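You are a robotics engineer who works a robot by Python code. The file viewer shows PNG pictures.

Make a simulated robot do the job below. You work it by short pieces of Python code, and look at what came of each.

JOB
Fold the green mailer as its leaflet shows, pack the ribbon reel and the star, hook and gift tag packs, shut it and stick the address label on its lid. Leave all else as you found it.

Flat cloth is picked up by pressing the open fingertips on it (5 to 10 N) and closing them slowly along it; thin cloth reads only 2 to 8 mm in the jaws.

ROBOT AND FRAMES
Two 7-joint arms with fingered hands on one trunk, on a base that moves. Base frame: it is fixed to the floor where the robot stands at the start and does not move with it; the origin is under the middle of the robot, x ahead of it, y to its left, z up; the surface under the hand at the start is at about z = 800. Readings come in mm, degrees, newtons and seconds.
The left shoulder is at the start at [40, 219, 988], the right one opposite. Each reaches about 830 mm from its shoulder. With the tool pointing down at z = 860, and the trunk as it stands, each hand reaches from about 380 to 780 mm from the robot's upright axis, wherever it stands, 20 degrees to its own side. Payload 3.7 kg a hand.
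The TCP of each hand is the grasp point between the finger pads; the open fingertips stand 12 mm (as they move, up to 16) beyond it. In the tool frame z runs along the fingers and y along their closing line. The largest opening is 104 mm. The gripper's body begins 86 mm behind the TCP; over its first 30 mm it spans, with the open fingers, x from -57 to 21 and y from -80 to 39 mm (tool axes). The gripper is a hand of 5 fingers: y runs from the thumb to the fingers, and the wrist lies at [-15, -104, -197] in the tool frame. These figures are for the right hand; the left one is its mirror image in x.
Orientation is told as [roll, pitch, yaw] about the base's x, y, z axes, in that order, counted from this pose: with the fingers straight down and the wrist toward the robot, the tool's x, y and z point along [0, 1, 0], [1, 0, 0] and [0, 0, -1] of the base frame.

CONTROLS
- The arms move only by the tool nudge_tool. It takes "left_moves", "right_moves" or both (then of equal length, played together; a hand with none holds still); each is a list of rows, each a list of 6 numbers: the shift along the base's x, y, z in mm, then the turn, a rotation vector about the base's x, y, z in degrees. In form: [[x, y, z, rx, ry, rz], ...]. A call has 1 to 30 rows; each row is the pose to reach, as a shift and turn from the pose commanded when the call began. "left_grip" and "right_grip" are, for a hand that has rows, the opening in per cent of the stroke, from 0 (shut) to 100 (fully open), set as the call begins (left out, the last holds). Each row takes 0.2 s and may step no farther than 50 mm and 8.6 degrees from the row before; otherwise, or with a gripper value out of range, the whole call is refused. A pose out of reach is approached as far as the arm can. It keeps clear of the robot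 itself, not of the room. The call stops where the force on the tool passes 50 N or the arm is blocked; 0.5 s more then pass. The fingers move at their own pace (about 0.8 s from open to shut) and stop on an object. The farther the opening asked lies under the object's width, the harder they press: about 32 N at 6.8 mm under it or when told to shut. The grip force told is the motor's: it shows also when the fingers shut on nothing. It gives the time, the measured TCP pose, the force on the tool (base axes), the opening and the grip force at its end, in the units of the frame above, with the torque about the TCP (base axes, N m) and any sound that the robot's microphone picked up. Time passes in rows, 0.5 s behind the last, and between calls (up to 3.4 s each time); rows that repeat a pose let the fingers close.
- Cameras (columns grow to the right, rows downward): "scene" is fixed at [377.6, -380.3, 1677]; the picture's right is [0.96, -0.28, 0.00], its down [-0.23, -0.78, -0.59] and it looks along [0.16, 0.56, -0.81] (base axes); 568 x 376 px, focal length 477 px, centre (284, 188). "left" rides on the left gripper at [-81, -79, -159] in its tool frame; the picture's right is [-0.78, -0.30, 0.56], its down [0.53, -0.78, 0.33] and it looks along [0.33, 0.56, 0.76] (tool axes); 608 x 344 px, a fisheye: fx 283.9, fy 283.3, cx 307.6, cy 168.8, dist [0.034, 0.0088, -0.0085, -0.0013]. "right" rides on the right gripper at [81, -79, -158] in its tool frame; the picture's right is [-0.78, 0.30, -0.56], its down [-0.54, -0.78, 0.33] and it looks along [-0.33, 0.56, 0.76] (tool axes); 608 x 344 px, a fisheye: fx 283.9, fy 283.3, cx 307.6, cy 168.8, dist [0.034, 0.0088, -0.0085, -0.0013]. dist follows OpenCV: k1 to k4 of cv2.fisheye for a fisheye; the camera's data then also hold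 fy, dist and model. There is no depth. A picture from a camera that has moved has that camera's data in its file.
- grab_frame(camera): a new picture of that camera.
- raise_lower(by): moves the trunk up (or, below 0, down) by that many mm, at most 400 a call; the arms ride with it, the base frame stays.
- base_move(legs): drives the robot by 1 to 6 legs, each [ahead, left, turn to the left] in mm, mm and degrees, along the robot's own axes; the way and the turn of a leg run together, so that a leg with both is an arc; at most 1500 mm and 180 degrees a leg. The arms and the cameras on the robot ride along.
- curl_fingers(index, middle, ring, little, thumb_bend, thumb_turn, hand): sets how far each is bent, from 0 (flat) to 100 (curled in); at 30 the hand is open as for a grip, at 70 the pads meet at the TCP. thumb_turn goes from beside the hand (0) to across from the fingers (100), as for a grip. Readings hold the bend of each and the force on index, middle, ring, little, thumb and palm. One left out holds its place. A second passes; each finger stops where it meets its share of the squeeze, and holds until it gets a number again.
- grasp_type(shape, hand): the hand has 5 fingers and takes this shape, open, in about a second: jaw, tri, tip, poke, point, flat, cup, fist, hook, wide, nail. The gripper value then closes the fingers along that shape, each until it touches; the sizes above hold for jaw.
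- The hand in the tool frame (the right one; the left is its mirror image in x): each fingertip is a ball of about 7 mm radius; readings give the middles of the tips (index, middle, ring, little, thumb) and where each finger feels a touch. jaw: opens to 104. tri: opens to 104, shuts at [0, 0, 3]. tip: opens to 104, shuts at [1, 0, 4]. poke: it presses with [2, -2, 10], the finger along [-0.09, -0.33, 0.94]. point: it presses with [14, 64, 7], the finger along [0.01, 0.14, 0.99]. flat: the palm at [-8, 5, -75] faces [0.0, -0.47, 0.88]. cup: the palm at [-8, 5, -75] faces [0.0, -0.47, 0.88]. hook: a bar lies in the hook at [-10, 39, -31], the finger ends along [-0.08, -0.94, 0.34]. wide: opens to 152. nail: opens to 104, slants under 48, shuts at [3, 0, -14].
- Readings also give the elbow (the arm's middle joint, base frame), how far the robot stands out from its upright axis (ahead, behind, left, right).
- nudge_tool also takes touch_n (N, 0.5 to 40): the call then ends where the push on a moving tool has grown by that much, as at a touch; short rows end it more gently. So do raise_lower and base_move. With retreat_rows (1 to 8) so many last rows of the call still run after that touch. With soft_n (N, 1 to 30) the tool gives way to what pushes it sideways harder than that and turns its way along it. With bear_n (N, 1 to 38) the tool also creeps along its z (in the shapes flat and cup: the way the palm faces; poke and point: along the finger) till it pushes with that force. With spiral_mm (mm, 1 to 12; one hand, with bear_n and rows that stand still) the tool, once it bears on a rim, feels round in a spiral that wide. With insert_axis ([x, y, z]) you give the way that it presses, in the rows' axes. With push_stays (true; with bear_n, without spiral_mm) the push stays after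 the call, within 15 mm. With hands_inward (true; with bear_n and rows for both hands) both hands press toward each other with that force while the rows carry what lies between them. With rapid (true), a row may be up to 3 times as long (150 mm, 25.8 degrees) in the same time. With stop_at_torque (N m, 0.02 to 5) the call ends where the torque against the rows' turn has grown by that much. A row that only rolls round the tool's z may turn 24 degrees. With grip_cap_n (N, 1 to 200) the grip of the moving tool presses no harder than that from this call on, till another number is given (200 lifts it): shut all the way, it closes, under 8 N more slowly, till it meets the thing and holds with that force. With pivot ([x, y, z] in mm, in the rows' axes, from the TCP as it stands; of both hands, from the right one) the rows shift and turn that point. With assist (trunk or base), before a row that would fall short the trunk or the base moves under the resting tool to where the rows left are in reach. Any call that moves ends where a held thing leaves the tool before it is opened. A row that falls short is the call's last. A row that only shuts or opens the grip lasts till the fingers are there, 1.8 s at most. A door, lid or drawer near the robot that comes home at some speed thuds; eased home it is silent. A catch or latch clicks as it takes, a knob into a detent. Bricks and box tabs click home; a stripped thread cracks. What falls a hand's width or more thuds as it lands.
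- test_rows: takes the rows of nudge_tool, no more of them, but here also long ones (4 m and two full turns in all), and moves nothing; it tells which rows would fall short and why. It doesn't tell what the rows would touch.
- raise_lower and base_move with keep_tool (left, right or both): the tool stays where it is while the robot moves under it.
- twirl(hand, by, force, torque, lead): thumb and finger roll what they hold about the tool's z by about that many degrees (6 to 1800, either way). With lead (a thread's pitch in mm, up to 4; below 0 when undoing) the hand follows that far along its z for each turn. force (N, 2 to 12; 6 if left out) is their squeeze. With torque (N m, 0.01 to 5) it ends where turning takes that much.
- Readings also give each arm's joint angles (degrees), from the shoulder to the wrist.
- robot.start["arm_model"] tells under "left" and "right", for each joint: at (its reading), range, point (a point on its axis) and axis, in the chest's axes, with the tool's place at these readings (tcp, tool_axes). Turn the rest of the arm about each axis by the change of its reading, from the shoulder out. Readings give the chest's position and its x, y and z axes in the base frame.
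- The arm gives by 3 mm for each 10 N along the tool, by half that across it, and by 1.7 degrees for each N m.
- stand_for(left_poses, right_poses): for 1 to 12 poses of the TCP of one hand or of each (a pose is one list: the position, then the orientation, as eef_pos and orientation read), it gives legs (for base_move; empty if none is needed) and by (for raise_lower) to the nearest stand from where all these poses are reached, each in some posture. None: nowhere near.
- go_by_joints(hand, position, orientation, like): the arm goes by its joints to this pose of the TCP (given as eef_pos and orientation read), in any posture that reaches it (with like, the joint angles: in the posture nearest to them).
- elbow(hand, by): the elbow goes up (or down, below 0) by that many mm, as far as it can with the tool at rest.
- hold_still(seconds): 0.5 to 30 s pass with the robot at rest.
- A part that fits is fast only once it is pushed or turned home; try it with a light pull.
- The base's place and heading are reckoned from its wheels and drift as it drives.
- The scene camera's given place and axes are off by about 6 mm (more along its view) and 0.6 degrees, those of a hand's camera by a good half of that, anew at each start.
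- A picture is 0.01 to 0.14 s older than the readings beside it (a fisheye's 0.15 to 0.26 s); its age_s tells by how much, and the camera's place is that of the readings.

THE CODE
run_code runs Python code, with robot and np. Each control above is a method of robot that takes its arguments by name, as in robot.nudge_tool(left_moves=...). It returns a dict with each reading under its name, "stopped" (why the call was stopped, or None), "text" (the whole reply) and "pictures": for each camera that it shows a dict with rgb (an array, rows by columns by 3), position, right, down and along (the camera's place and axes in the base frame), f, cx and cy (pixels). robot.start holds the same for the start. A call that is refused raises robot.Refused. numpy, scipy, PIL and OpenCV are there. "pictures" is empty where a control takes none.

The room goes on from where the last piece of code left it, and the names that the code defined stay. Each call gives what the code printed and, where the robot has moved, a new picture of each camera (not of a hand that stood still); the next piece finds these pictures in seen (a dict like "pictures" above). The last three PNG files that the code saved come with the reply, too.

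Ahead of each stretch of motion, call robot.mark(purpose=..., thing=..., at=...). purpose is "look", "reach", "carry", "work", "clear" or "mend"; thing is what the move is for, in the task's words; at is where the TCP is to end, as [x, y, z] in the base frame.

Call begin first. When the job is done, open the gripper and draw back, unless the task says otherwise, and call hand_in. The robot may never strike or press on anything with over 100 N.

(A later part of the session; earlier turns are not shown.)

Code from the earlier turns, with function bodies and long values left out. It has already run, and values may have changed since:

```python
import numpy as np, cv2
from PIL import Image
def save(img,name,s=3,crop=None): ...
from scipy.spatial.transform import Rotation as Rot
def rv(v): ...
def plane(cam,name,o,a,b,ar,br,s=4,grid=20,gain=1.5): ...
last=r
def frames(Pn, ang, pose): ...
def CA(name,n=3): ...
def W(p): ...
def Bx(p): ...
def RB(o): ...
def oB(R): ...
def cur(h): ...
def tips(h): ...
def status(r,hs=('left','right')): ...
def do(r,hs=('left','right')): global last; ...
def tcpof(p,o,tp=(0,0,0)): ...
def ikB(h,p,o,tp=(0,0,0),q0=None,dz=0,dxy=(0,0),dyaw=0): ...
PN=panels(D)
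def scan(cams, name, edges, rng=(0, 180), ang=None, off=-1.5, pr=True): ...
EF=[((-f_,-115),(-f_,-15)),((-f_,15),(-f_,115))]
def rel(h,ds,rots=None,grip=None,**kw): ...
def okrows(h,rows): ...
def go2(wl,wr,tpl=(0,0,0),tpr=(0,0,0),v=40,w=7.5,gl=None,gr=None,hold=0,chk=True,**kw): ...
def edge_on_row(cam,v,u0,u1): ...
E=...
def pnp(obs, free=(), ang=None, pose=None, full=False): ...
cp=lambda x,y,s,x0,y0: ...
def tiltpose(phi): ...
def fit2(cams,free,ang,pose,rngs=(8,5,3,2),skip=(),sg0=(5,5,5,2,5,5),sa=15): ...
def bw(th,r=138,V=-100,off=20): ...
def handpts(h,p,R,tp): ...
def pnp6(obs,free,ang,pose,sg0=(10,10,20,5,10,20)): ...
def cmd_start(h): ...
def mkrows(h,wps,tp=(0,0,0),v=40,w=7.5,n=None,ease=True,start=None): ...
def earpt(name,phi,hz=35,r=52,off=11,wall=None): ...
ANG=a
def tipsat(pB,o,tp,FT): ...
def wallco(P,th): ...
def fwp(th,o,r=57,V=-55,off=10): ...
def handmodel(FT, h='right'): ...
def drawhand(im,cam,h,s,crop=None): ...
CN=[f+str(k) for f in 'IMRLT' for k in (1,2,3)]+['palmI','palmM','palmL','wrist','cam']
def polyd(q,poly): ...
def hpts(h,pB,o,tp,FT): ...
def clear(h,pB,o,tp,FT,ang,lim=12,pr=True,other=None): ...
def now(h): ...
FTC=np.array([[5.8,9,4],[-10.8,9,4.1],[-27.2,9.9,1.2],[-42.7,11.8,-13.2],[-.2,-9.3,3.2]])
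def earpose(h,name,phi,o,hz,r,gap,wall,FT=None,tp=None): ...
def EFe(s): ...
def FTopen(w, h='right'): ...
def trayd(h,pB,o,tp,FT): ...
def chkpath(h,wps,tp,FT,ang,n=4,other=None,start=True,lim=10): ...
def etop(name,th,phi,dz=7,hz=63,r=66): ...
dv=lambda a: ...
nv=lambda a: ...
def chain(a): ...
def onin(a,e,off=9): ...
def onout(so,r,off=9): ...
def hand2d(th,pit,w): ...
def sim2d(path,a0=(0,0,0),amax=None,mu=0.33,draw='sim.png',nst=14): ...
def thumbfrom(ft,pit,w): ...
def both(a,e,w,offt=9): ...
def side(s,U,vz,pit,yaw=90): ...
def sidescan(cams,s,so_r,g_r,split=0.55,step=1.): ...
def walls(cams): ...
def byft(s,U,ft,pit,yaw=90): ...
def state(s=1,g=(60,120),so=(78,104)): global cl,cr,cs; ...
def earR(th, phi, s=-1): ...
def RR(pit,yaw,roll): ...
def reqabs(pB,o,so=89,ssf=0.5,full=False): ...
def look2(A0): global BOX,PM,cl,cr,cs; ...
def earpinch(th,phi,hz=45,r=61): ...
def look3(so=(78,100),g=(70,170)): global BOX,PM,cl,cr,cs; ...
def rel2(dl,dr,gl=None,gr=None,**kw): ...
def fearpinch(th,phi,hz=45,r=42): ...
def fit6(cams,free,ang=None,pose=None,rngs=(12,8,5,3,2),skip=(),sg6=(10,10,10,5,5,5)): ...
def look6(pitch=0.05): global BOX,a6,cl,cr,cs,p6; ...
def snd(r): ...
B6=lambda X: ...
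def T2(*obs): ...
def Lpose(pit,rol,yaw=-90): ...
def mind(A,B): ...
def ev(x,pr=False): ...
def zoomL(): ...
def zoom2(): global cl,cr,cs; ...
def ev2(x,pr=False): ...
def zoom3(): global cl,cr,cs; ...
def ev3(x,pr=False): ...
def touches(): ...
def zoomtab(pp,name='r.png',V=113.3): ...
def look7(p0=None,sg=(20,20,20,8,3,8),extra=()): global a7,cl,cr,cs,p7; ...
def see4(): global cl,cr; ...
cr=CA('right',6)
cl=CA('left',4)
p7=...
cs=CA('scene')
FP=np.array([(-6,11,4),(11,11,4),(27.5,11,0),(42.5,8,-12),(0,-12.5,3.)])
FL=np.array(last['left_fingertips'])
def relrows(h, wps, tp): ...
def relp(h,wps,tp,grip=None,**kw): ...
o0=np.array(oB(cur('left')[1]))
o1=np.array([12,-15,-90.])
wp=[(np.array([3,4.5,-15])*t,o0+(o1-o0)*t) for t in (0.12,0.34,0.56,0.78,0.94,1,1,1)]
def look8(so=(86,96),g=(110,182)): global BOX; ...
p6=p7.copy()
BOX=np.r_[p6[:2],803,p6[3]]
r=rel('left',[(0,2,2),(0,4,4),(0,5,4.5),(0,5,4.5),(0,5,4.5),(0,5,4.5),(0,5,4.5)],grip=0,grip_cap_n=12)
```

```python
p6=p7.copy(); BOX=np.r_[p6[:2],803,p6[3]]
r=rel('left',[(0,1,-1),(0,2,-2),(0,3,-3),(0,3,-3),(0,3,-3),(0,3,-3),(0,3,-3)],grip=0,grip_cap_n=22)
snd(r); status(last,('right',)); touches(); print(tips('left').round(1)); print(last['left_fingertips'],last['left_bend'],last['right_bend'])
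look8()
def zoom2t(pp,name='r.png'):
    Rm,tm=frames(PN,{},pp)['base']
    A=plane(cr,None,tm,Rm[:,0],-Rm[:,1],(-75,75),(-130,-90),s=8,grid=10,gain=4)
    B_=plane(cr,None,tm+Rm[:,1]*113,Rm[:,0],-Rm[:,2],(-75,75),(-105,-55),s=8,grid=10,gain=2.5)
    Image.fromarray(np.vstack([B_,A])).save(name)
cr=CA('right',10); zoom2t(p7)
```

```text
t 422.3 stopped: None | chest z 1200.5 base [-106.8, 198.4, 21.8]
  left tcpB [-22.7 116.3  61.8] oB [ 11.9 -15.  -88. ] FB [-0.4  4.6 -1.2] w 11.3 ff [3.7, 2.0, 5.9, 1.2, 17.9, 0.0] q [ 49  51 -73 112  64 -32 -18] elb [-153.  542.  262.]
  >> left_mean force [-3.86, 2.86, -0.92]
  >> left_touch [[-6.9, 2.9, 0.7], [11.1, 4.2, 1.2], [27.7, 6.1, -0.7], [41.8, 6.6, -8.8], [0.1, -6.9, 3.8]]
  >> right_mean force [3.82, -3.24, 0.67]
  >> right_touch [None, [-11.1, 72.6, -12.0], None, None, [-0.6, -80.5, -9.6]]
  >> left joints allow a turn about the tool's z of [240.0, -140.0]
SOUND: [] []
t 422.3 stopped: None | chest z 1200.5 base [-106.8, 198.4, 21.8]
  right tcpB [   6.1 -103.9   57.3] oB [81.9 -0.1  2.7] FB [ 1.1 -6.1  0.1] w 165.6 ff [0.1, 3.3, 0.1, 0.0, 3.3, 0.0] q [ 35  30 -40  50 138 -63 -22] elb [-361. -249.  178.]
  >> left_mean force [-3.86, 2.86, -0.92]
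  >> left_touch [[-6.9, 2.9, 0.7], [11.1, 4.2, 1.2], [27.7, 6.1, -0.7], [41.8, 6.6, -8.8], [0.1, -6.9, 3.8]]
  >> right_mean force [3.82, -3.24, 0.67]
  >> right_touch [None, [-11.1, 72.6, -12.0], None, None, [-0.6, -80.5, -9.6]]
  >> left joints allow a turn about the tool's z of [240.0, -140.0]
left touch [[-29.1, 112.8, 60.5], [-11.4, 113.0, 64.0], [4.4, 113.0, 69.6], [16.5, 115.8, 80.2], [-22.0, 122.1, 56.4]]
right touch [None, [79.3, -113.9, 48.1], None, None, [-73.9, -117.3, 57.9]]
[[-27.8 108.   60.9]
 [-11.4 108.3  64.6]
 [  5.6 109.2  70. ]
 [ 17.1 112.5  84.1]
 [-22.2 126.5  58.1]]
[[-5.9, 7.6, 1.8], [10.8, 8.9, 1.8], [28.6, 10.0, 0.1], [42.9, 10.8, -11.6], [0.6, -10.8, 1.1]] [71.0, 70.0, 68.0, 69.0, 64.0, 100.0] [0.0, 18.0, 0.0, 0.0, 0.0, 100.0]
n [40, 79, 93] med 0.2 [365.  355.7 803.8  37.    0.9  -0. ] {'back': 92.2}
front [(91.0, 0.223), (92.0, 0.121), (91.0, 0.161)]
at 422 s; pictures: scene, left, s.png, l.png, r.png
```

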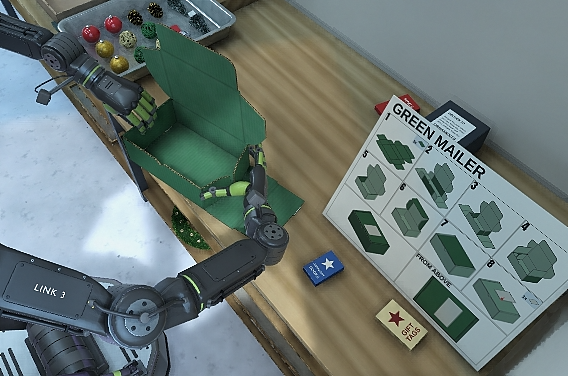

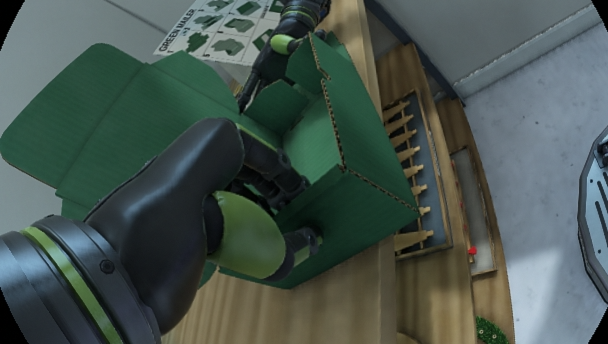

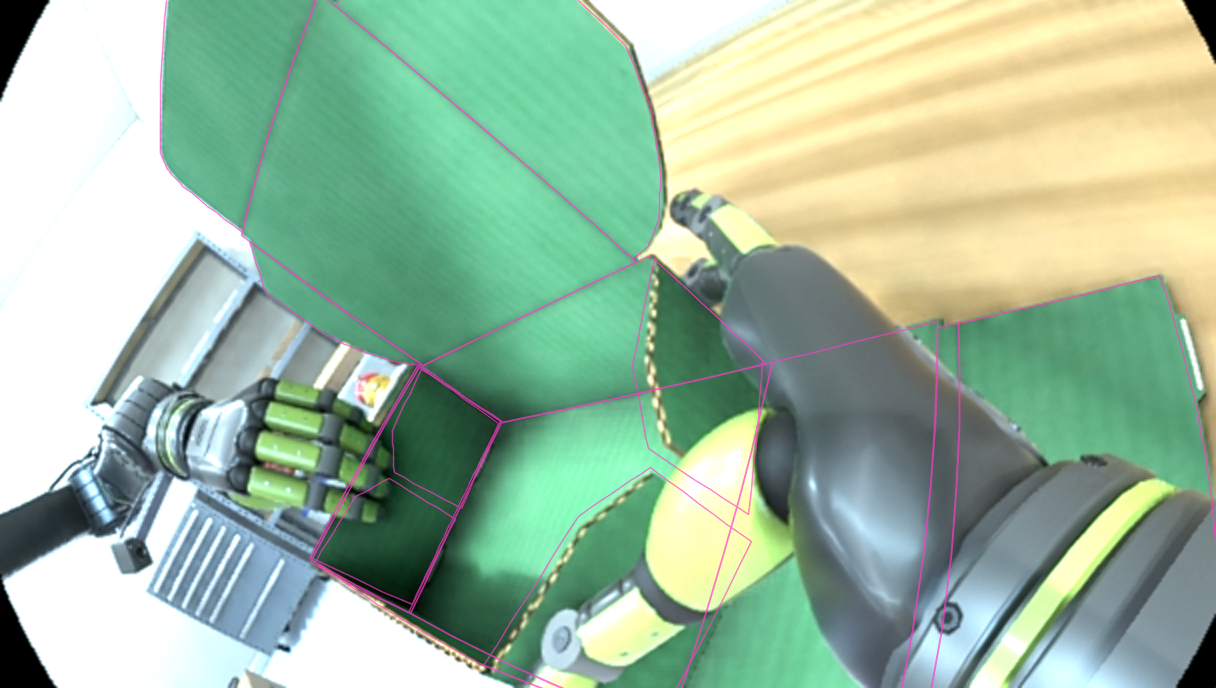

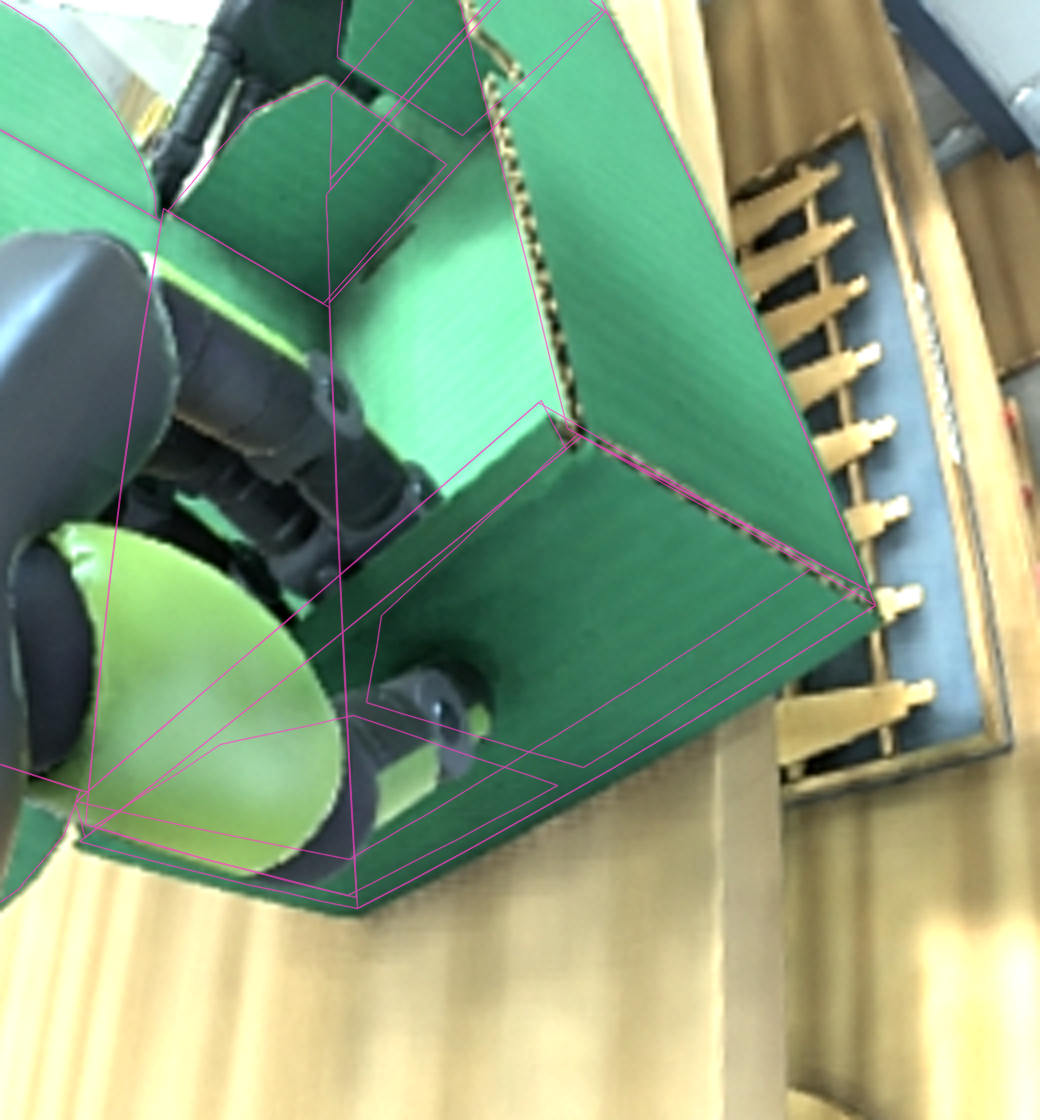

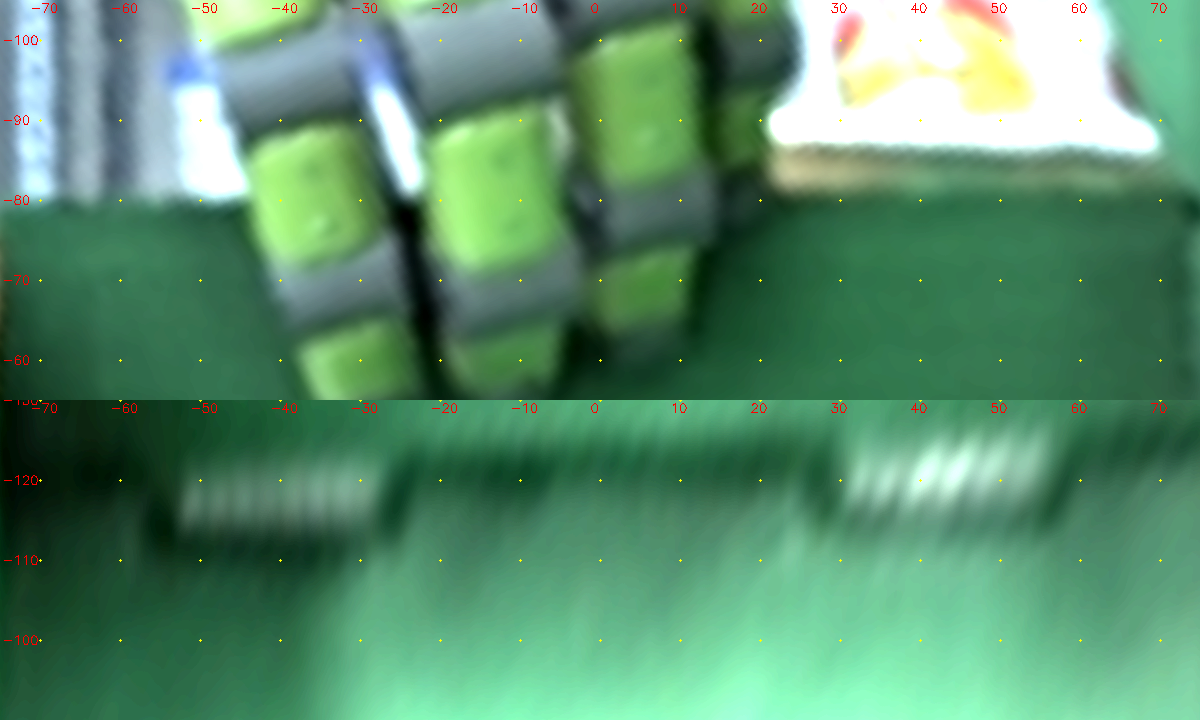

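```python
p6=p7.copy(); BOX=np.r_[p6[:2],803,p6[3]]
robot.mark(purpose='work',thing="left inner wall's tabs of the green mailer",at=W([-23,117,55]).round().tolist())
r=rel('left',[(0,0.5,-3),(0,2,-7),(0,3.7,-11),(0,5.3,-15),(0,6.8,-19),(0,8,-23),(0,8,-23),(0,8,-23)])
snd(r); status(last,('right',)); touches(); print(tips('left').round(1)); print(last['left_fingertips'],last['left_bend'],last['right_bend'])
look8()
cr=CA('right',10); zoom2t(p7)
```

```text
t 424.0 stopped: None | chest z 1200.2 base [-106.8, 198.4, 21.8]
  left tcpB [-21.2 121.4  55.2] oB [ 13.4 -16.3 -88.6] FB [-4.   3.3 26.3] w 12.7 ff [8.2, 4.8, 4.2, 7.2, 24.4, 0.1] q [ 48  52 -73 112  64 -28 -21] elb [-156.  549.  258.]
  >> left_mean force [-5.57, -0.25, 25.85]
  >> left_touch [[-4.9, 4.5, 1.8], [12.3, 7.2, -0.2], [28.4, 9.3, -1.4], [42.5, 10.5, -8.7], [0.5, -4.2, 2.1]]
  >> right_mean force [4.36, -1.82, 0.81]
  >> right_touch [None, [-11.2, 72.6, -12.0], None, None, [-0.1, -79.2, -9.9]]
  >> left joints allow a turn about the tool's z of [240.0, -130.0]
SOUND: [] []
t 424.0 stopped: None | chest z 1200.2 base [-106.8, 198.4, 21.8]
  right tcpB [   5.4 -104.    58.7] oB [81.9 -0.3  2.5] FB [ 2.3 -5.1  0.9] w 165.3 ff [0.1, 3.8, 0.0, 0.0, 2.5, 0.0] q [ 35  30 -40  50 138 -63 -22] elb [-359. -248.  179.]
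  >> left_mean force [-5.57, -0.25, 25.85]
  >> left_touch [[-4.9, 4.5, 1.8], [12.3, 7.2, -0.2], [28.4, 9.3, -1.4], [42.5, 10.5, -8.7], [0.5, -4.2, 2.1]]
  >> right_mean force [4.36, -1.82, 0.81]
  >> right_touch [None, [-11.2, 72.6, -12.0], None, None, [-0.1, -79.2, -9.9]]
  >> left joints allow a turn about the tool's z of [240.0, -130.0]
left touch [[-25.4, 116.2, 53.7], [-9.1, 115.6, 60.1], [6.3, 115.4, 65.4], [18.2, 117.4, 75.7], [-20.3, 124.9, 52.2]]
right touch [None, [78.5, -114.3, 49.7], None, None, [-73.3, -117.2, 59.6]]
[[-25.6 111.3  53.3]
 [ -9.  110.1  57.7]
 [  5.7 111.5  64. ]
 [ 19.2 114.2  79.4]
 [-20.1 128.2  53.4]]
[[-5.6, 9.1, 3.4], [11.4, 11.8, 3.6], [27.2, 12.6, 0.8], [44.0, 14.6, -11.0], [1.3, -7.0, 0.1]] [70.0, 68.0, 65.0, 65.0, 65.0, 100.0] [0.0, 18.0, 0.0, 0.0, 0.0, 100.0]
n [46, 74, 96] med 0.22 [365.4 355.3 804.3  36.7   0.9  -0.5] {'back': 92.5}
front [(91.0, 0.232), (92.0, 0.125), (90.5, 0.165)]
at 424 s; pictures: scene, left, s.png, l.png, r.png
```

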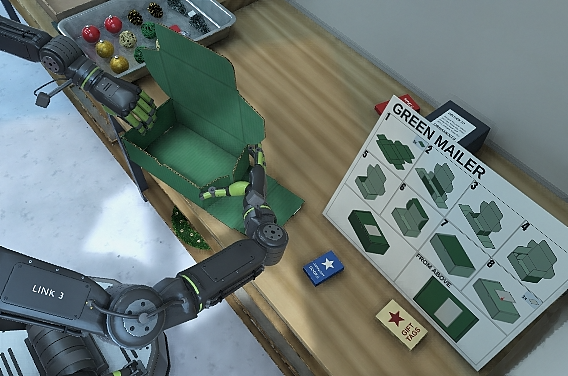

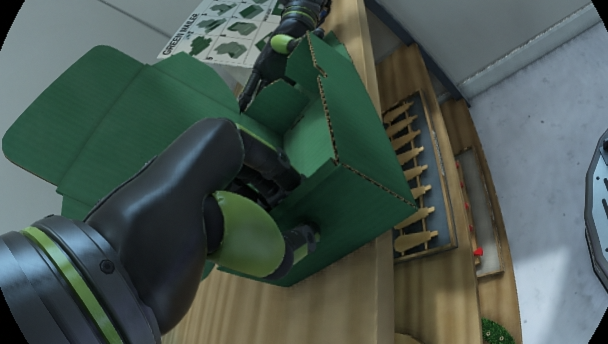

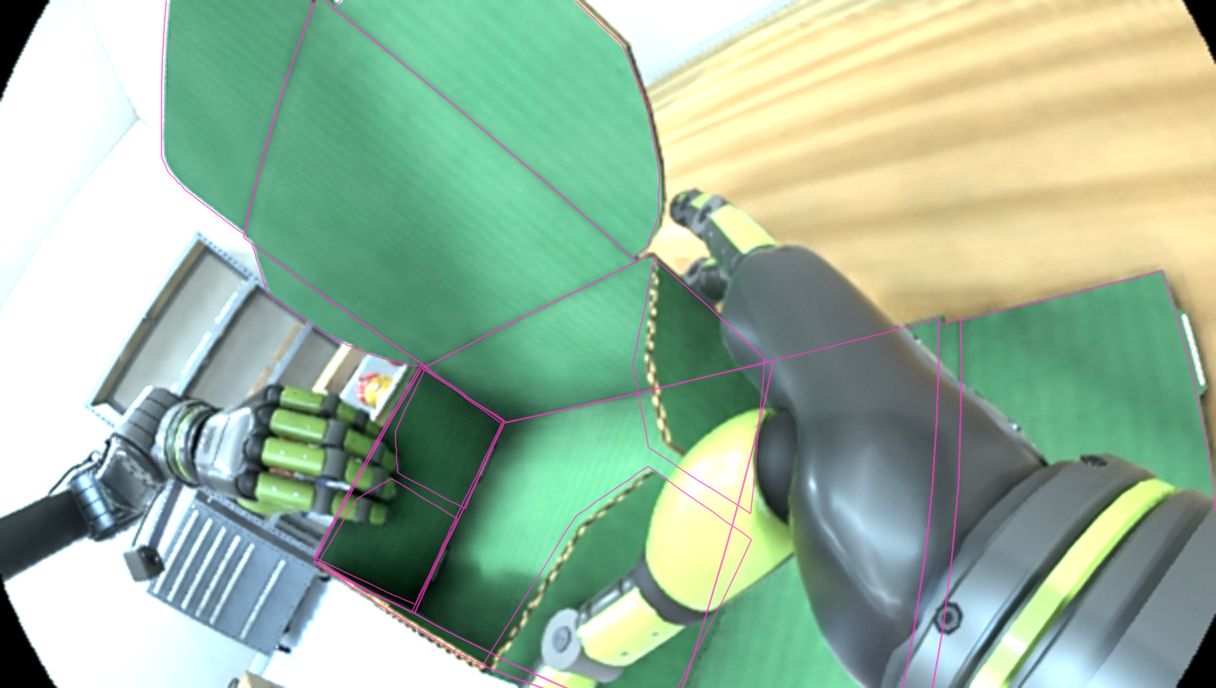

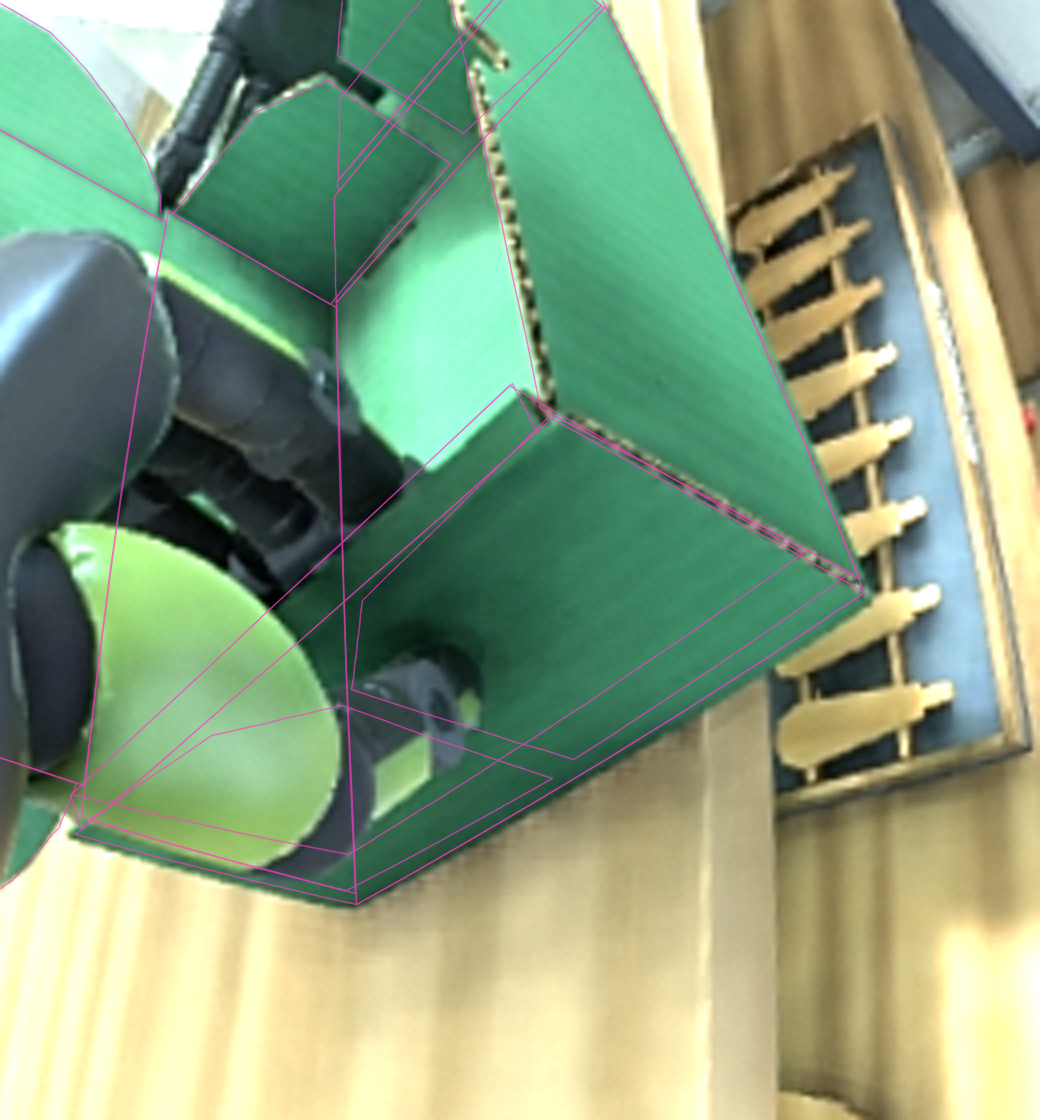

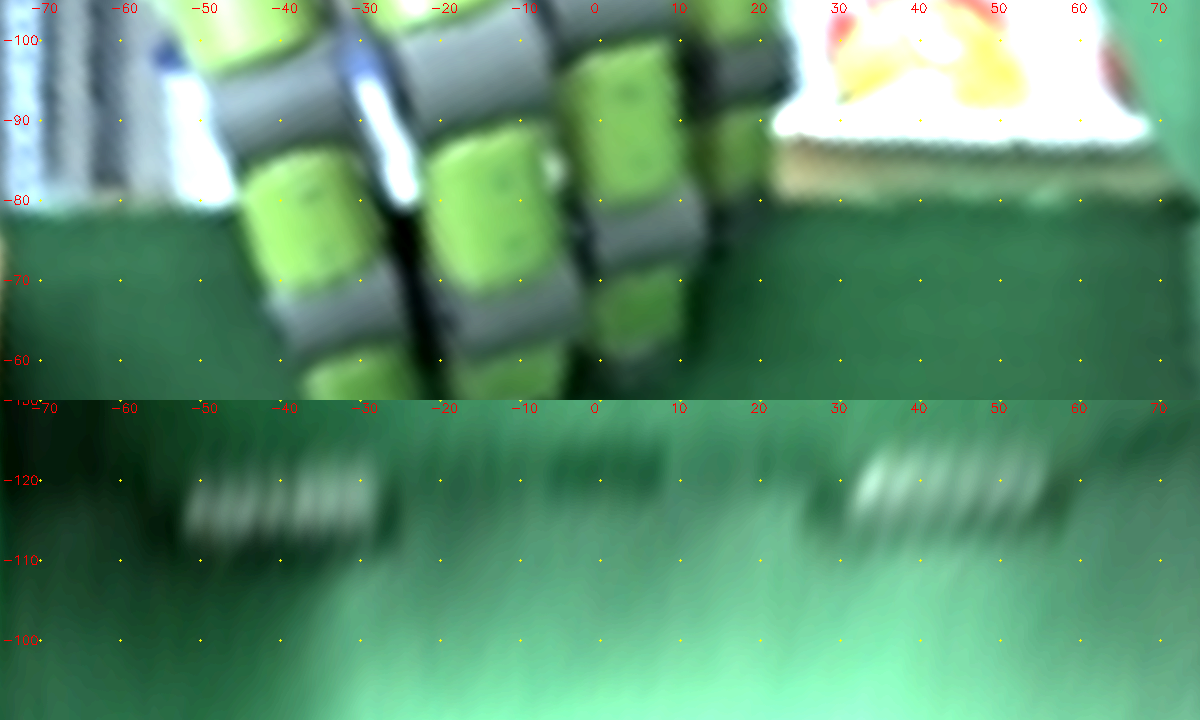

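```python
import inspect
cr=CA('right',6); cl=CA('left',4); cs=CA('scene')
save(cr,'r.png',s=2,gain=1.6) if False else None
from PIL import Image
def sv(c,name,s=2,gain=1.0,crop=None):
    im=np.clip(c['rgb'].astype(float)*gain,0,255).astype(np.uint8)
    if crop: im=im[crop[1]:crop[3],crop[0]:crop[2]]
    Image.fromarray(im).resize((im.shape[1]*s,im.shape[0]*s),Image.LANCZOS).save(name)
sv(cr,'r.png',2,1.8); sv(cl,'l.png',2,2.0); sv(cs,'s.png',3,1.3)
```

```text
at 424 s; pictures: r.png, l.png, s.png
```

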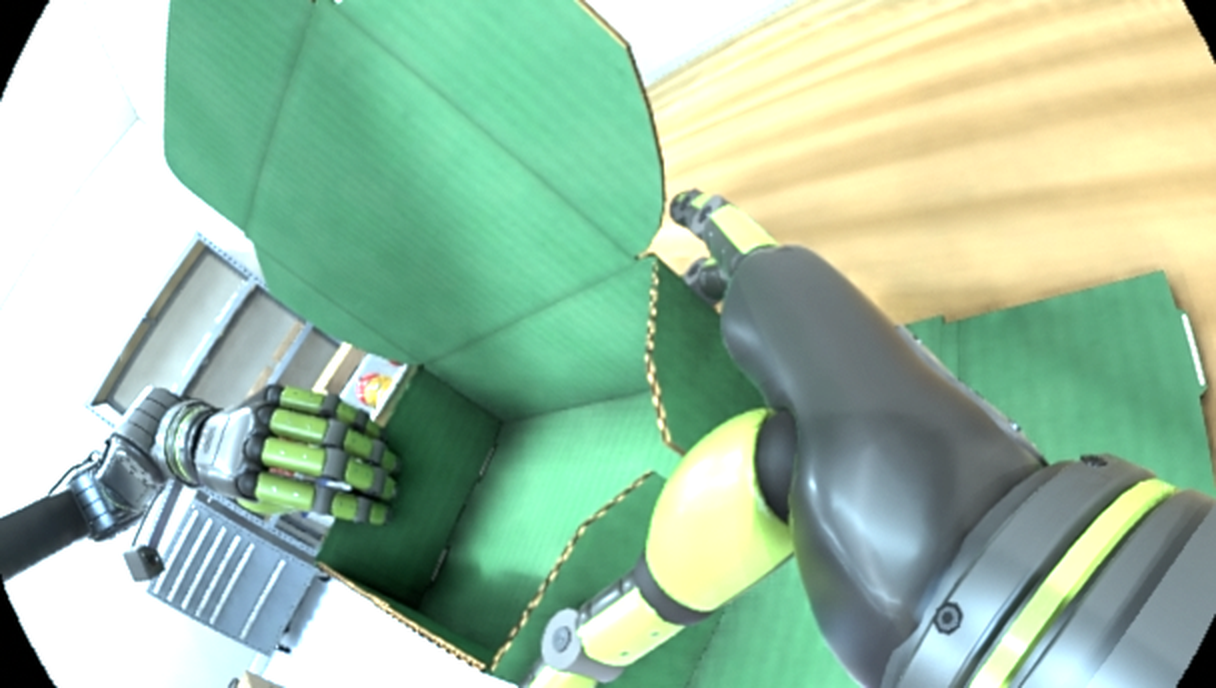

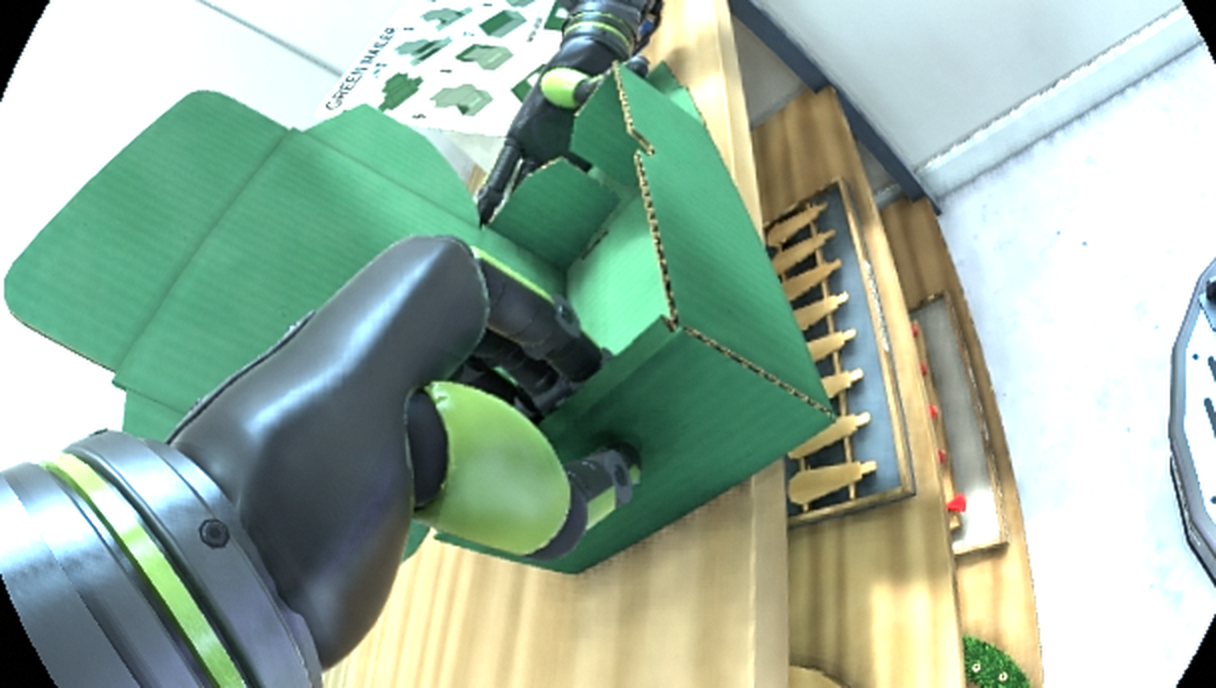

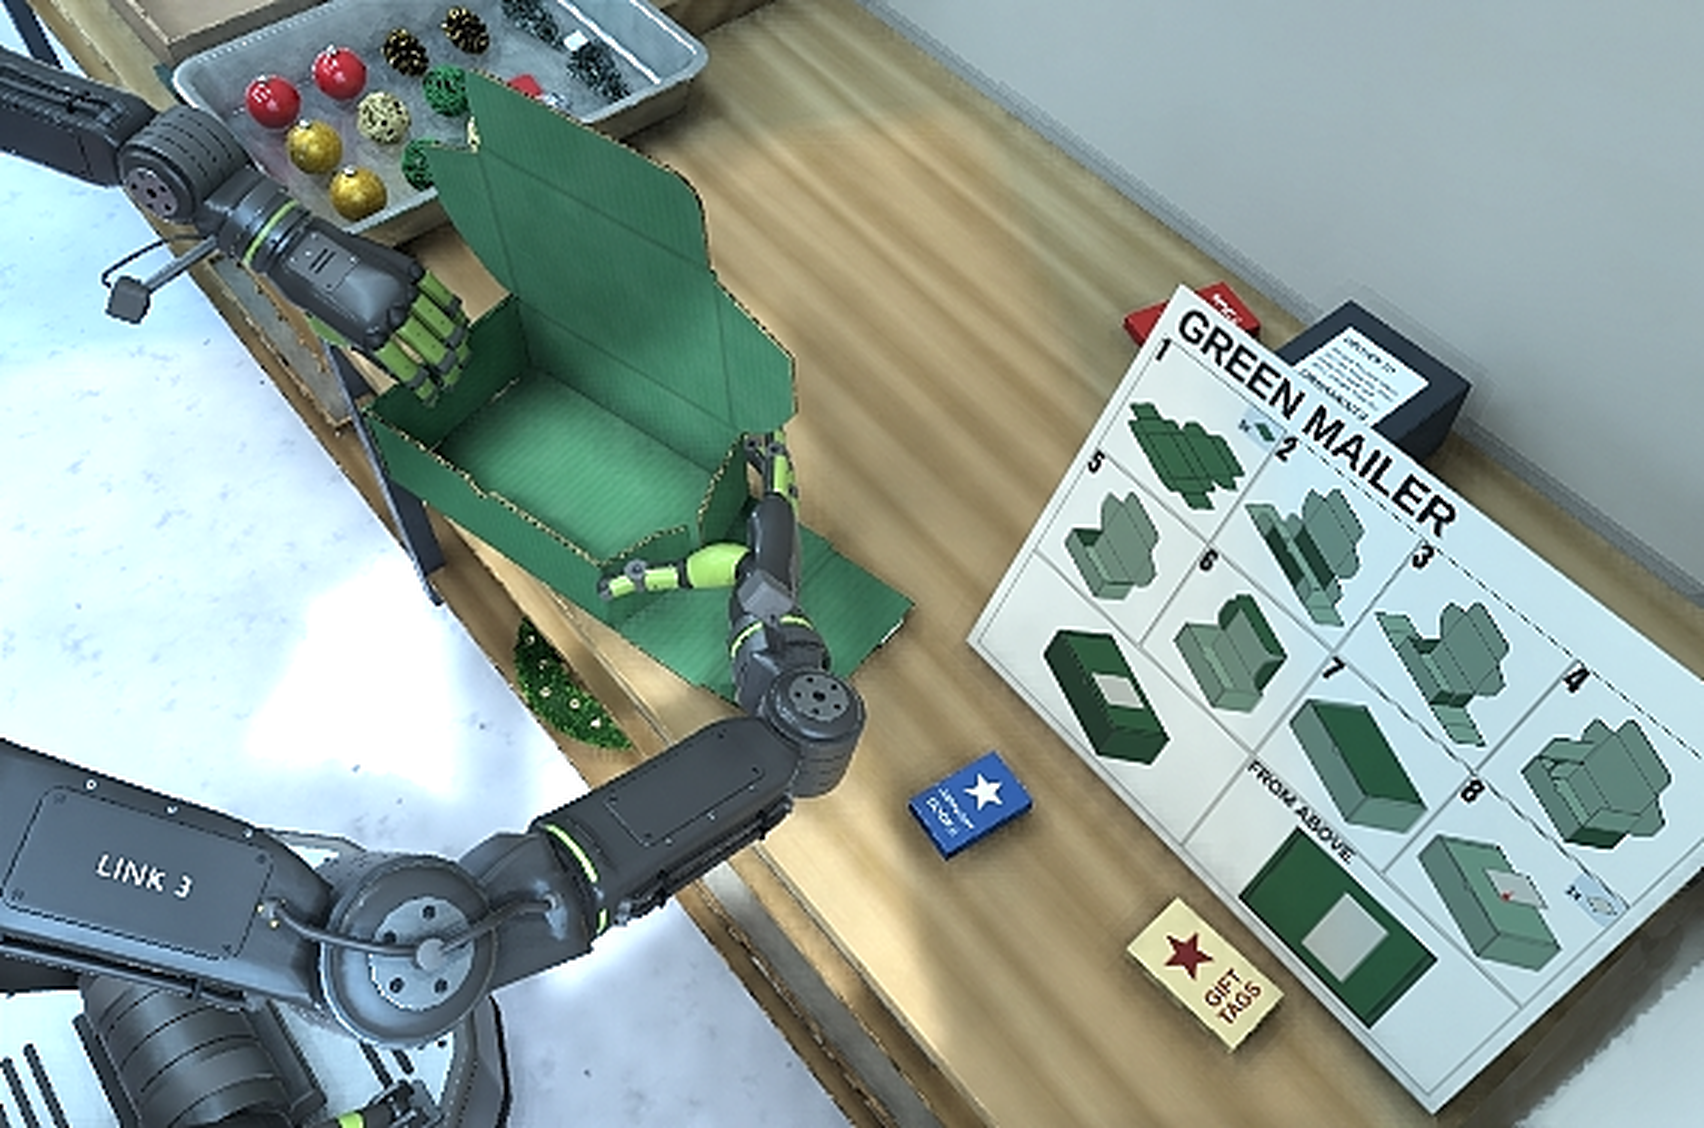

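```python
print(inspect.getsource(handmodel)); print(CN)
p6=p7.copy(); BOX=np.r_[p6[:2],803,p6[3]]
print(Bx(E)); print(E)
L=now('left')
for n in sorted(set(L[2]),key=L[2].index):
    idx=[i for i,x in enumerate(L[2]) if x==n]; print(n,L[0][idx[0]].round(),L[0][idx[-1]].round(),L[1][idx[0]])
FTP=np.array([[2.6,0.3,3.4],[-11,-5,-45],[-27,-5,-45],[-42,-5,-55],[0,-30,-30]])
tpP=np.array([2.6,0.3,3.4])
for yaw in (0,20,40,60,80):
  for pit in (-19,-10):
    for U in (-52,-58):
        o=[0,pit,yaw]; A=hpts('right',[U,114,86],o,tpP,FTP)
        print(yaw,pit,U,mind(A,L),ikB('right',[U,114,86],o,tpP))
```

```text
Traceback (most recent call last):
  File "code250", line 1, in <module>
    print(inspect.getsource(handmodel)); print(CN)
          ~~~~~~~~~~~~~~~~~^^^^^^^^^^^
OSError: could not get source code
at 424 s; pictures: none, as the robot has not moved
```

```python
print(CN)
for x,n in zip(handmodel(FTC,'right'),CN): print(n,np.round(x[0]),np.round(x[1]),x[2])
p6=p7.copy(); BOX=np.r_[p6[:2],803,p6[3]]
print(Bx(E)); print(E)
L=now('left')
for n in sorted(set(L[2]),key=L[2].index):
    idx=[i for i,x in enumerate(L[2]) if x==n]; print(n,L[0][idx[0]].round(),L[0][idx[-1]].round(),L[1][idx[0]])
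FTP=np.array([[2.6,0.3,3.4],[-11,-5,-45],[-27,-5,-45],[-42,-5,-55],[0,-30,-30]])
tpP=np.array([2.6,0.3,3.4])
for yaw in (0,20,40,60,80):
  for pit in (-19,-10):
    for U in (-52,-58):
        o=[0,pit,yaw]; A=hpts('right',[U,114,86],o,tpP,FTP)
        print(yaw,pit,U,mind(A,L),ikB('right',[U,114,86],o,tpP))
```

```text
['I1', 'I2', 'I3', 'M1', 'M2', 'M3', 'R1', 'R2', 'R3', 'L1', 'L2', 'L3', 'T1', 'T2', 'T3', 'palmI', 'palmM', 'palmL', 'wrist', 'cam']
I1 [ 10.  30. -79.] [  8.  31. -37.] 9
I2 [  8.  31. -37.] [  7.  22. -13.] 8
I3 [  7.  22. -13.] [6. 9. 4.] 7
M1 [-10.  31. -81.] [-10.  33. -37.] 9
M2 [-10.  33. -37.] [-11.  22. -12.] 8
M3 [-11.  22. -12.] [-11.   9.   4.] 7
R1 [-29.  29. -82.] [-28.  31. -40.] 9
R2 [-28.  31. -40.] [-28.  22. -16.] 8
R3 [-28.  22. -16.] [-27.  10.   1.] 7
L1 [-46.  24. -88.] [-44.  27. -52.] 9
L2 [-44.  27. -52.] [-44.  21. -31.] 8
L3 [-44.  21. -31.] [-43.  12. -13.] 7
T1 [  2. -30. -92.] [  1. -24. -45.] 15
T2 [  1. -24. -45.] [  0. -19. -17.] 9
T3 [  0. -19. -17.] [-0. -9.  3.] 7.5
palmI [  4.  22. -88.] [  -6.  -38. -128.] 19
palmM [-16.  22. -88.] [ -16.  -38. -128.] 19
palmL [-38.  22. -88.] [ -26.  -38. -128.] 19
wrist [ -15.  -45. -135.] [ -15. -104. -197.] 36
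cam [  81.  -79. -158.] [  81.  -79. -158.] 25
[[ -91.2 -104.6   -3. ]
 [ -76.6  -48.7   -3. ]
 [ -66.1   -6.2   -3. ]
 [ -57.7   29.5   -3. ]
 [ -49.4   61.7   -3. ]
 [ -41.7   93.4   -3. ]
 [ -43.9   89.8   -3. ]
 [ -77.1  -39.5   -3. ]
 [ -99.1 -128.7   -3. ]
 [-116.1 -200.4   -3. ]
 [-132.7 -264.2   -3. ]]
[array([354.8, 216.9, 800. ]), array([333. , 270.5, 800. ]), array([316.1, 310.9, 800. ]), array([301.5, 344.5, 800. ]), array([288.9, 375.3, 800. ]), array([276.2, 405.3, 800. ]), array([276.5, 401.1, 800. ]), array([327.2, 277.6, 800. ]), array([362.8, 192.9, 800. ]), array([392. , 125.3, 800. ]), array([416.9,  64.2, 800. ])]
I1 [-50. 113. 135.] [-38. 100.  97.] 9.0
I2 [-38. 100.  97.] [-31. 103.  72.] 8.0
I3 [-31. 103.  72.] [-26. 112.  53.] 7.0
M1 [-31. 115. 142.] [-19.  99. 102.] 9.0
M2 [-19.  99. 102.] [-13. 102.  76.] 8.0
M3 [-13. 102.  76.] [-10. 111.  58.] 7.0
R1 [-13. 119. 146.] [ -3. 103. 109.] 9.0
R2 [ -3. 103. 109.] [  2. 104.  83.] 8.0
R3 [  2. 104.  83.] [  5. 112.  64.] 7.0
L1 [  2. 127. 154.] [ 10. 117. 120.] 9.0
L2 [ 10. 117. 120.] [ 15. 115.  99.] 8.0
L3 [ 15. 115.  99.] [ 19. 115.  79.] 7.0
T1 [-47. 175. 132.] [-34. 156.  92.] 15.0
T2 [-34. 156.  92.] [-26. 143.  68.] 9.0
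T3 [-26. 143.  68.] [-21. 129.  53.] 7.5
palmI [-46. 124. 143.] [-48. 193. 165.] 19.0
palmM [-27. 126. 147.] [-39. 194. 167.] 19.0
palmL [ -6. 128. 152.] [-28. 195. 170.] 19.0
wrist [-41. 202. 172.] [-58. 275. 213.] 36.0
cam [-141.  232.  163.] [-141.  232.  163.] 25.0
0 -19 -52 (np.float64(-22.24406446671546), 'I1', 'palmI') q [ 23   7 -60 117 -17 -84  47] err 0.0 elbow [-367. -118.  110.] wrist [-216.   96.  242.]
0 -19 -58 (np.float64(-19.558520331831836), 'I1', 'palmI') q [ 22   7 -60 118 -18 -84  47] err 0.0 elbow [-372. -118.  108.] wrist [-222.   96.  242.]
0 -10 -52 (np.float64(-17.880711580345555), 'I1', 'palmI') q [ 35   8 -64 114  -2 -92  53] err 0.0 elbow [-318. -137.  142.] wrist [-190.   96.  265.]
0 -10 -58 (np.float64(-22.270171709348176), 'I1', 'palmI') q [ 34   8 -64 115  -2 -93  53] err 0.0 elbow [-321. -138.  140.] wrist [-196.   96.  265.]
20 -19 -52 (np.float64(-22.831266128380836), 'I1', 'palmI') q [ 16   8 -46 118   3 -70  18] err 0.0 elbow [-400. -118.   98.] wrist [-200.   41.  242.]
20 -19 -58 (np.float64(-19.055418009939373), 'I1', 'palmI') q [ 15   8 -46 120   2 -70  18] err 0.0 elbow [-406. -118.   96.] wrist [-206.   41.  242.]
20 -10 -52 (np.float64(-21.567410597122805), 'I1', 'palmI') q [ 31  12 -55 115  12 -79  29] err 0.0 elbow [-340. -154.  134.] wrist [-176.   50.  265.]
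20 -10 -58 (np.float64(-26.232387552443246), 'I1', 'palmI') q [ 30  12 -55 116  12 -80  30] err 0.0 elbow [-344. -154.  131.] wrist [-182.   50.  265.]
40 -19 -52 (np.float64(-22.224768561255292), 'I1', 'palmI') q [ 24  16 -45 114  31 -61   1] err 0.0 elbow [-376. -172.  122.] wrist [-167.   -5.  242.]
40 -19 -58 (np.float64(-17.24243042540654), 'I1', 'palmI') q [ 23  16 -45 115  31 -62   1] err 0.0 elbow [-381. -172.  120.] wrist [-173.   -5.  242.]
40 -10 -52 (np.float64(-23.56723454866193), 'I1', 'palmI') q [ 35  17 -53 111  34 -69  10] err 0.0 elbow [-331. -187.  153.] wrist [-146.   12.  265.]
40 -10 -58 (np.float64(-22.5285039166654), 'I1', 'palmI') q [ 34  17 -53 113  34 -70  10] err 0.0 elbow [-335. -187.  151.] wrist [-152.   12.  265.]
60 -19 -52 (np.float64(-20.788163396027212), 'M1', 'palmM') q [ 38  24 -54 104  63 -53 -20] err 0.0 elbow [-335. -224.  172.] wrist [-119.  -37.  242.]
60 -19 -58 (np.float64(-19.554742135377246), 'M1', 'palmI') q [ 37  24 -54 106  62 -53 -19] err 0.0 elbow [-339. -224.  170.] wrist [-125.  -37.  242.]
60 -10 -52 (np.float64(-24.587585316927267), 'M1', 'palmM') q [ 45  22 -59 103  60 -61 -12] err 0.0 elbow [-304. -218.  193.] wrist [-106.  -14.  265.]
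60 -10 -58 (np.float64(-19.651284229775985), 'M1', 'palmM') q [ 44  22 -59 104  59 -61 -12] err 0.0 elbow [-308. -219.  190.] wrist [-112.  -14.  265.]
80 -19 -52 (np.float64(-19.78963867590932), 'R1', 'palmM') q [ 49  23 -61  91  91 -57 -49] err 0.0 elbow [-296. -227.  208.] wrist [-63. -51. 242.]
80 -19 -58 (np.float64(-25.199116767143316), 'R1', 'palmM') q [ 48  23 -61  92  91 -57 -48] err 0.0 elbow [-300. -229.  206.] wrist [-69. -51. 242.]
80 -10 -52 (np.float64(-23.584438547064874), 'L1', 'palmL') q [ 54  21 -65  91  85 -62 -40] err 0.0 elbow [-274. -220.  226.] wrist [-59. -25. 265.]
80 -10 -58 (np.float64(-23.762761204349403), 'L1', 'palmL') q [ 53  21 -65  93  84 -62 -39] err 0.0 elbow [-278. -222.  224.] wrist [-65. -25. 265.]
at 424 s; pictures: none, as the robot has not moved
```

```python
robot.mark(purpose='work',thing='left inner wall of the green mailer (tabs into slots)',at=W([-21,121,56]).round().tolist())
r=rel('left',[(0,-2,5),(0,-4.5,11)]); print(tips('left').round(1)); touches()
r=do(robot.curl_fingers(ring=54,little=54,hand='left')); print(tips('left').round(1)); touches(); print(r['left_bend'])
```

```text
t 424.7 stopped: None | chest z 1201.2 base [-106.8, 198.4, 21.8]
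  left tcpB [-21.6 119.6  57.9] oB [ 12.7 -15.6 -88.1] FB [-3.4  7.4 13.8] w 12.5 ff [7.0, 3.7, 3.2, 5.1, 23.8, 0.0] q [ 48  51 -73 112  64 -30 -20] elb [-159.  545.  261.]
  >> left_touch [[-5.7, 5.6, 1.1], [11.4, 5.8, 1.3], [27.7, 7.5, -1.2], [43.1, 10.8, -10.2], [1.3, -4.8, 2.4]]
  >> right_touch [None, [-10.4, 72.9, -14.3], None, None, [0.0, -80.1, -10.0]]
  >> left joints allow a turn about the tool's z of [240.0, -140.0]
[[-26.6 110.   57.2]
 [ -9.5 108.9  60.3]
 [  5.4 109.7  66.3]
 [ 18.3 113.3  81.4]
 [-19.8 128.2  54.6]]
left touch [[-26.7, 113.4, 57.2], [-10.0, 114.7, 60.7], [5.3, 115.2, 66.9], [18.3, 115.7, 79.5], [-19.9, 123.7, 54.6]]
right touch [None, [80.0, -115.5, 48.7], None, None, [-73.1, -117.3, 58.4]]
t 425.6 stopped: None | chest z 1201.3 base [-106.8, 198.5, 21.8]
  left tcpB [-21.9 121.7  56.5] oB [ 12.2 -15.6 -87.5] FB [-4.6  7.8 11.8] w 4.2 ff [8.9, 5.2, 0.0, 0.0, 22.3, 0.0] q [ 48  51 -73 112  64 -30 -20] elb [-159.  545.  261.]
  right tcpB [   6.4 -103.4   57.2] oB [81.8 -0.   2.8] FB [ 1.7 -5.5  0.8] w 165.3 ff [0.1, 3.4, 0.1, 0.1, 3.4, 0.0] q [ 35  30 -40  50 138 -63 -22] elb [-357. -249.  179.]
  >> left_mean force [-7.68, 3.7, 12.42]
  >> left_touch [[-5.2, 4.7, 1.9], [11.7, 7.0, 1.9], None, None, [0.5, -2.4, 0.7]]
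  >> right_mean force [4.18, -3.85, -0.17]
  >> right_touch [None, [-10.0, 72.1, -14.8], None, None, [-0.1, -79.8, -9.1]]
[[-26.9 111.1  54.7]
 [-10.6 109.7  59.4]
 [  5.5  97.8  68.7]
 [ 20.8 101.   84. ]
 [-20.8 129.4  56.1]]
left touch [[-26.4, 116.2, 54.9], [-9.8, 115.6, 59.0], None, None, [-21.4, 123.9, 55.3]]
right touch [None, [79.2, -116.0, 49.4], None, None, [-72.9, -116.3, 58.4]]
[70.0, 67.0, 55.0, 55.0, 65.0, 100.0]
at 426 s; pictures: scene, left
```

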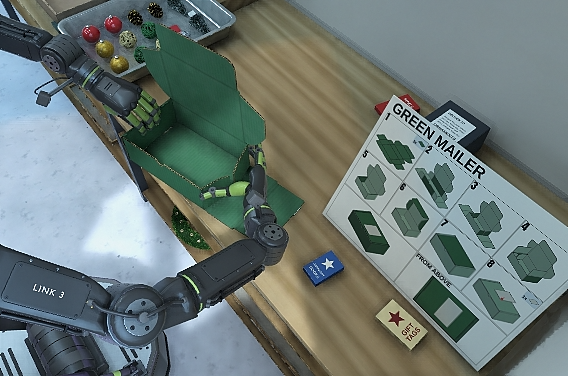

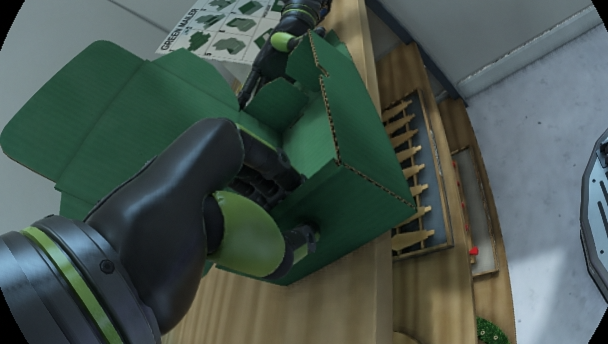

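```python
Rb=rv([0,0,BOX[3]])
ds=[(0,0.5,0.5,0,-4,0),(0,1,1,0,-10,0),(0.2,1.3,1.5,0,-15,0),(0.2,1.5,1.5,0,-17,0)]
okrows('left',np.array([np.r_[Rb@np.array(d[:3],float),Rb@np.array(d[3:],float)] for d in ds]))
r=rel('left',ds); print(tips('left').round(1)); touches()
p,R=cur('left'); print('little shut would be',Bx(p+R@np.array([42.3,10,-12.3])).round(1))
cr=CA('right',6); cl=CA('left',4); zoom2t(p7)
sv(cl,'l.png',4,2.2,(200,100,420,320))
```

```text
t 426.8 stopped: None | chest z 1200.0 base [-106.7, 198.4, 21.8]
  left tcpB [-23.  122.5  55.3] oB [ 29.6 -15.5 -92.4] FB [-2.2  5.4  5.9] w 4.2 ff [9.2, 4.6, 0.0, 0.1, 19.0, 0.0] q [ 36  51 -66 118  32 -29 -10] elb [-191.  554.  229.]
  >> left_touch [[-5.7, 5.4, 2.2], [12.0, 8.1, 2.1], None, None, [-0.3, -2.3, 0.9]]
  >> right_touch [None, [-9.4, 73.1, -14.0], None, None, [0.5, -80.7, -8.6]]
  >> left joints allow a turn about the tool's z of [250.0, -90.0]
[[-27.7 110.8  53. ]
 [-11.1 109.3  60.1]
 [ -0.4  98.5  74.8]
 [  9.6 103.   94.6]
 [-22.7 129.4  53.7]]
left touch [[-27.2, 116.2, 52.2], [-11.9, 115.3, 61.4], None, None, [-22.8, 124.5, 53.8]]
right touch [None, [80.5, -115.1, 49.7], None, None, [-73.5, -116.2, 58.7]]
little shut would be [  7.6 120.   88.4]
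at 427 s; pictures: scene, left, r.png, l.png
```

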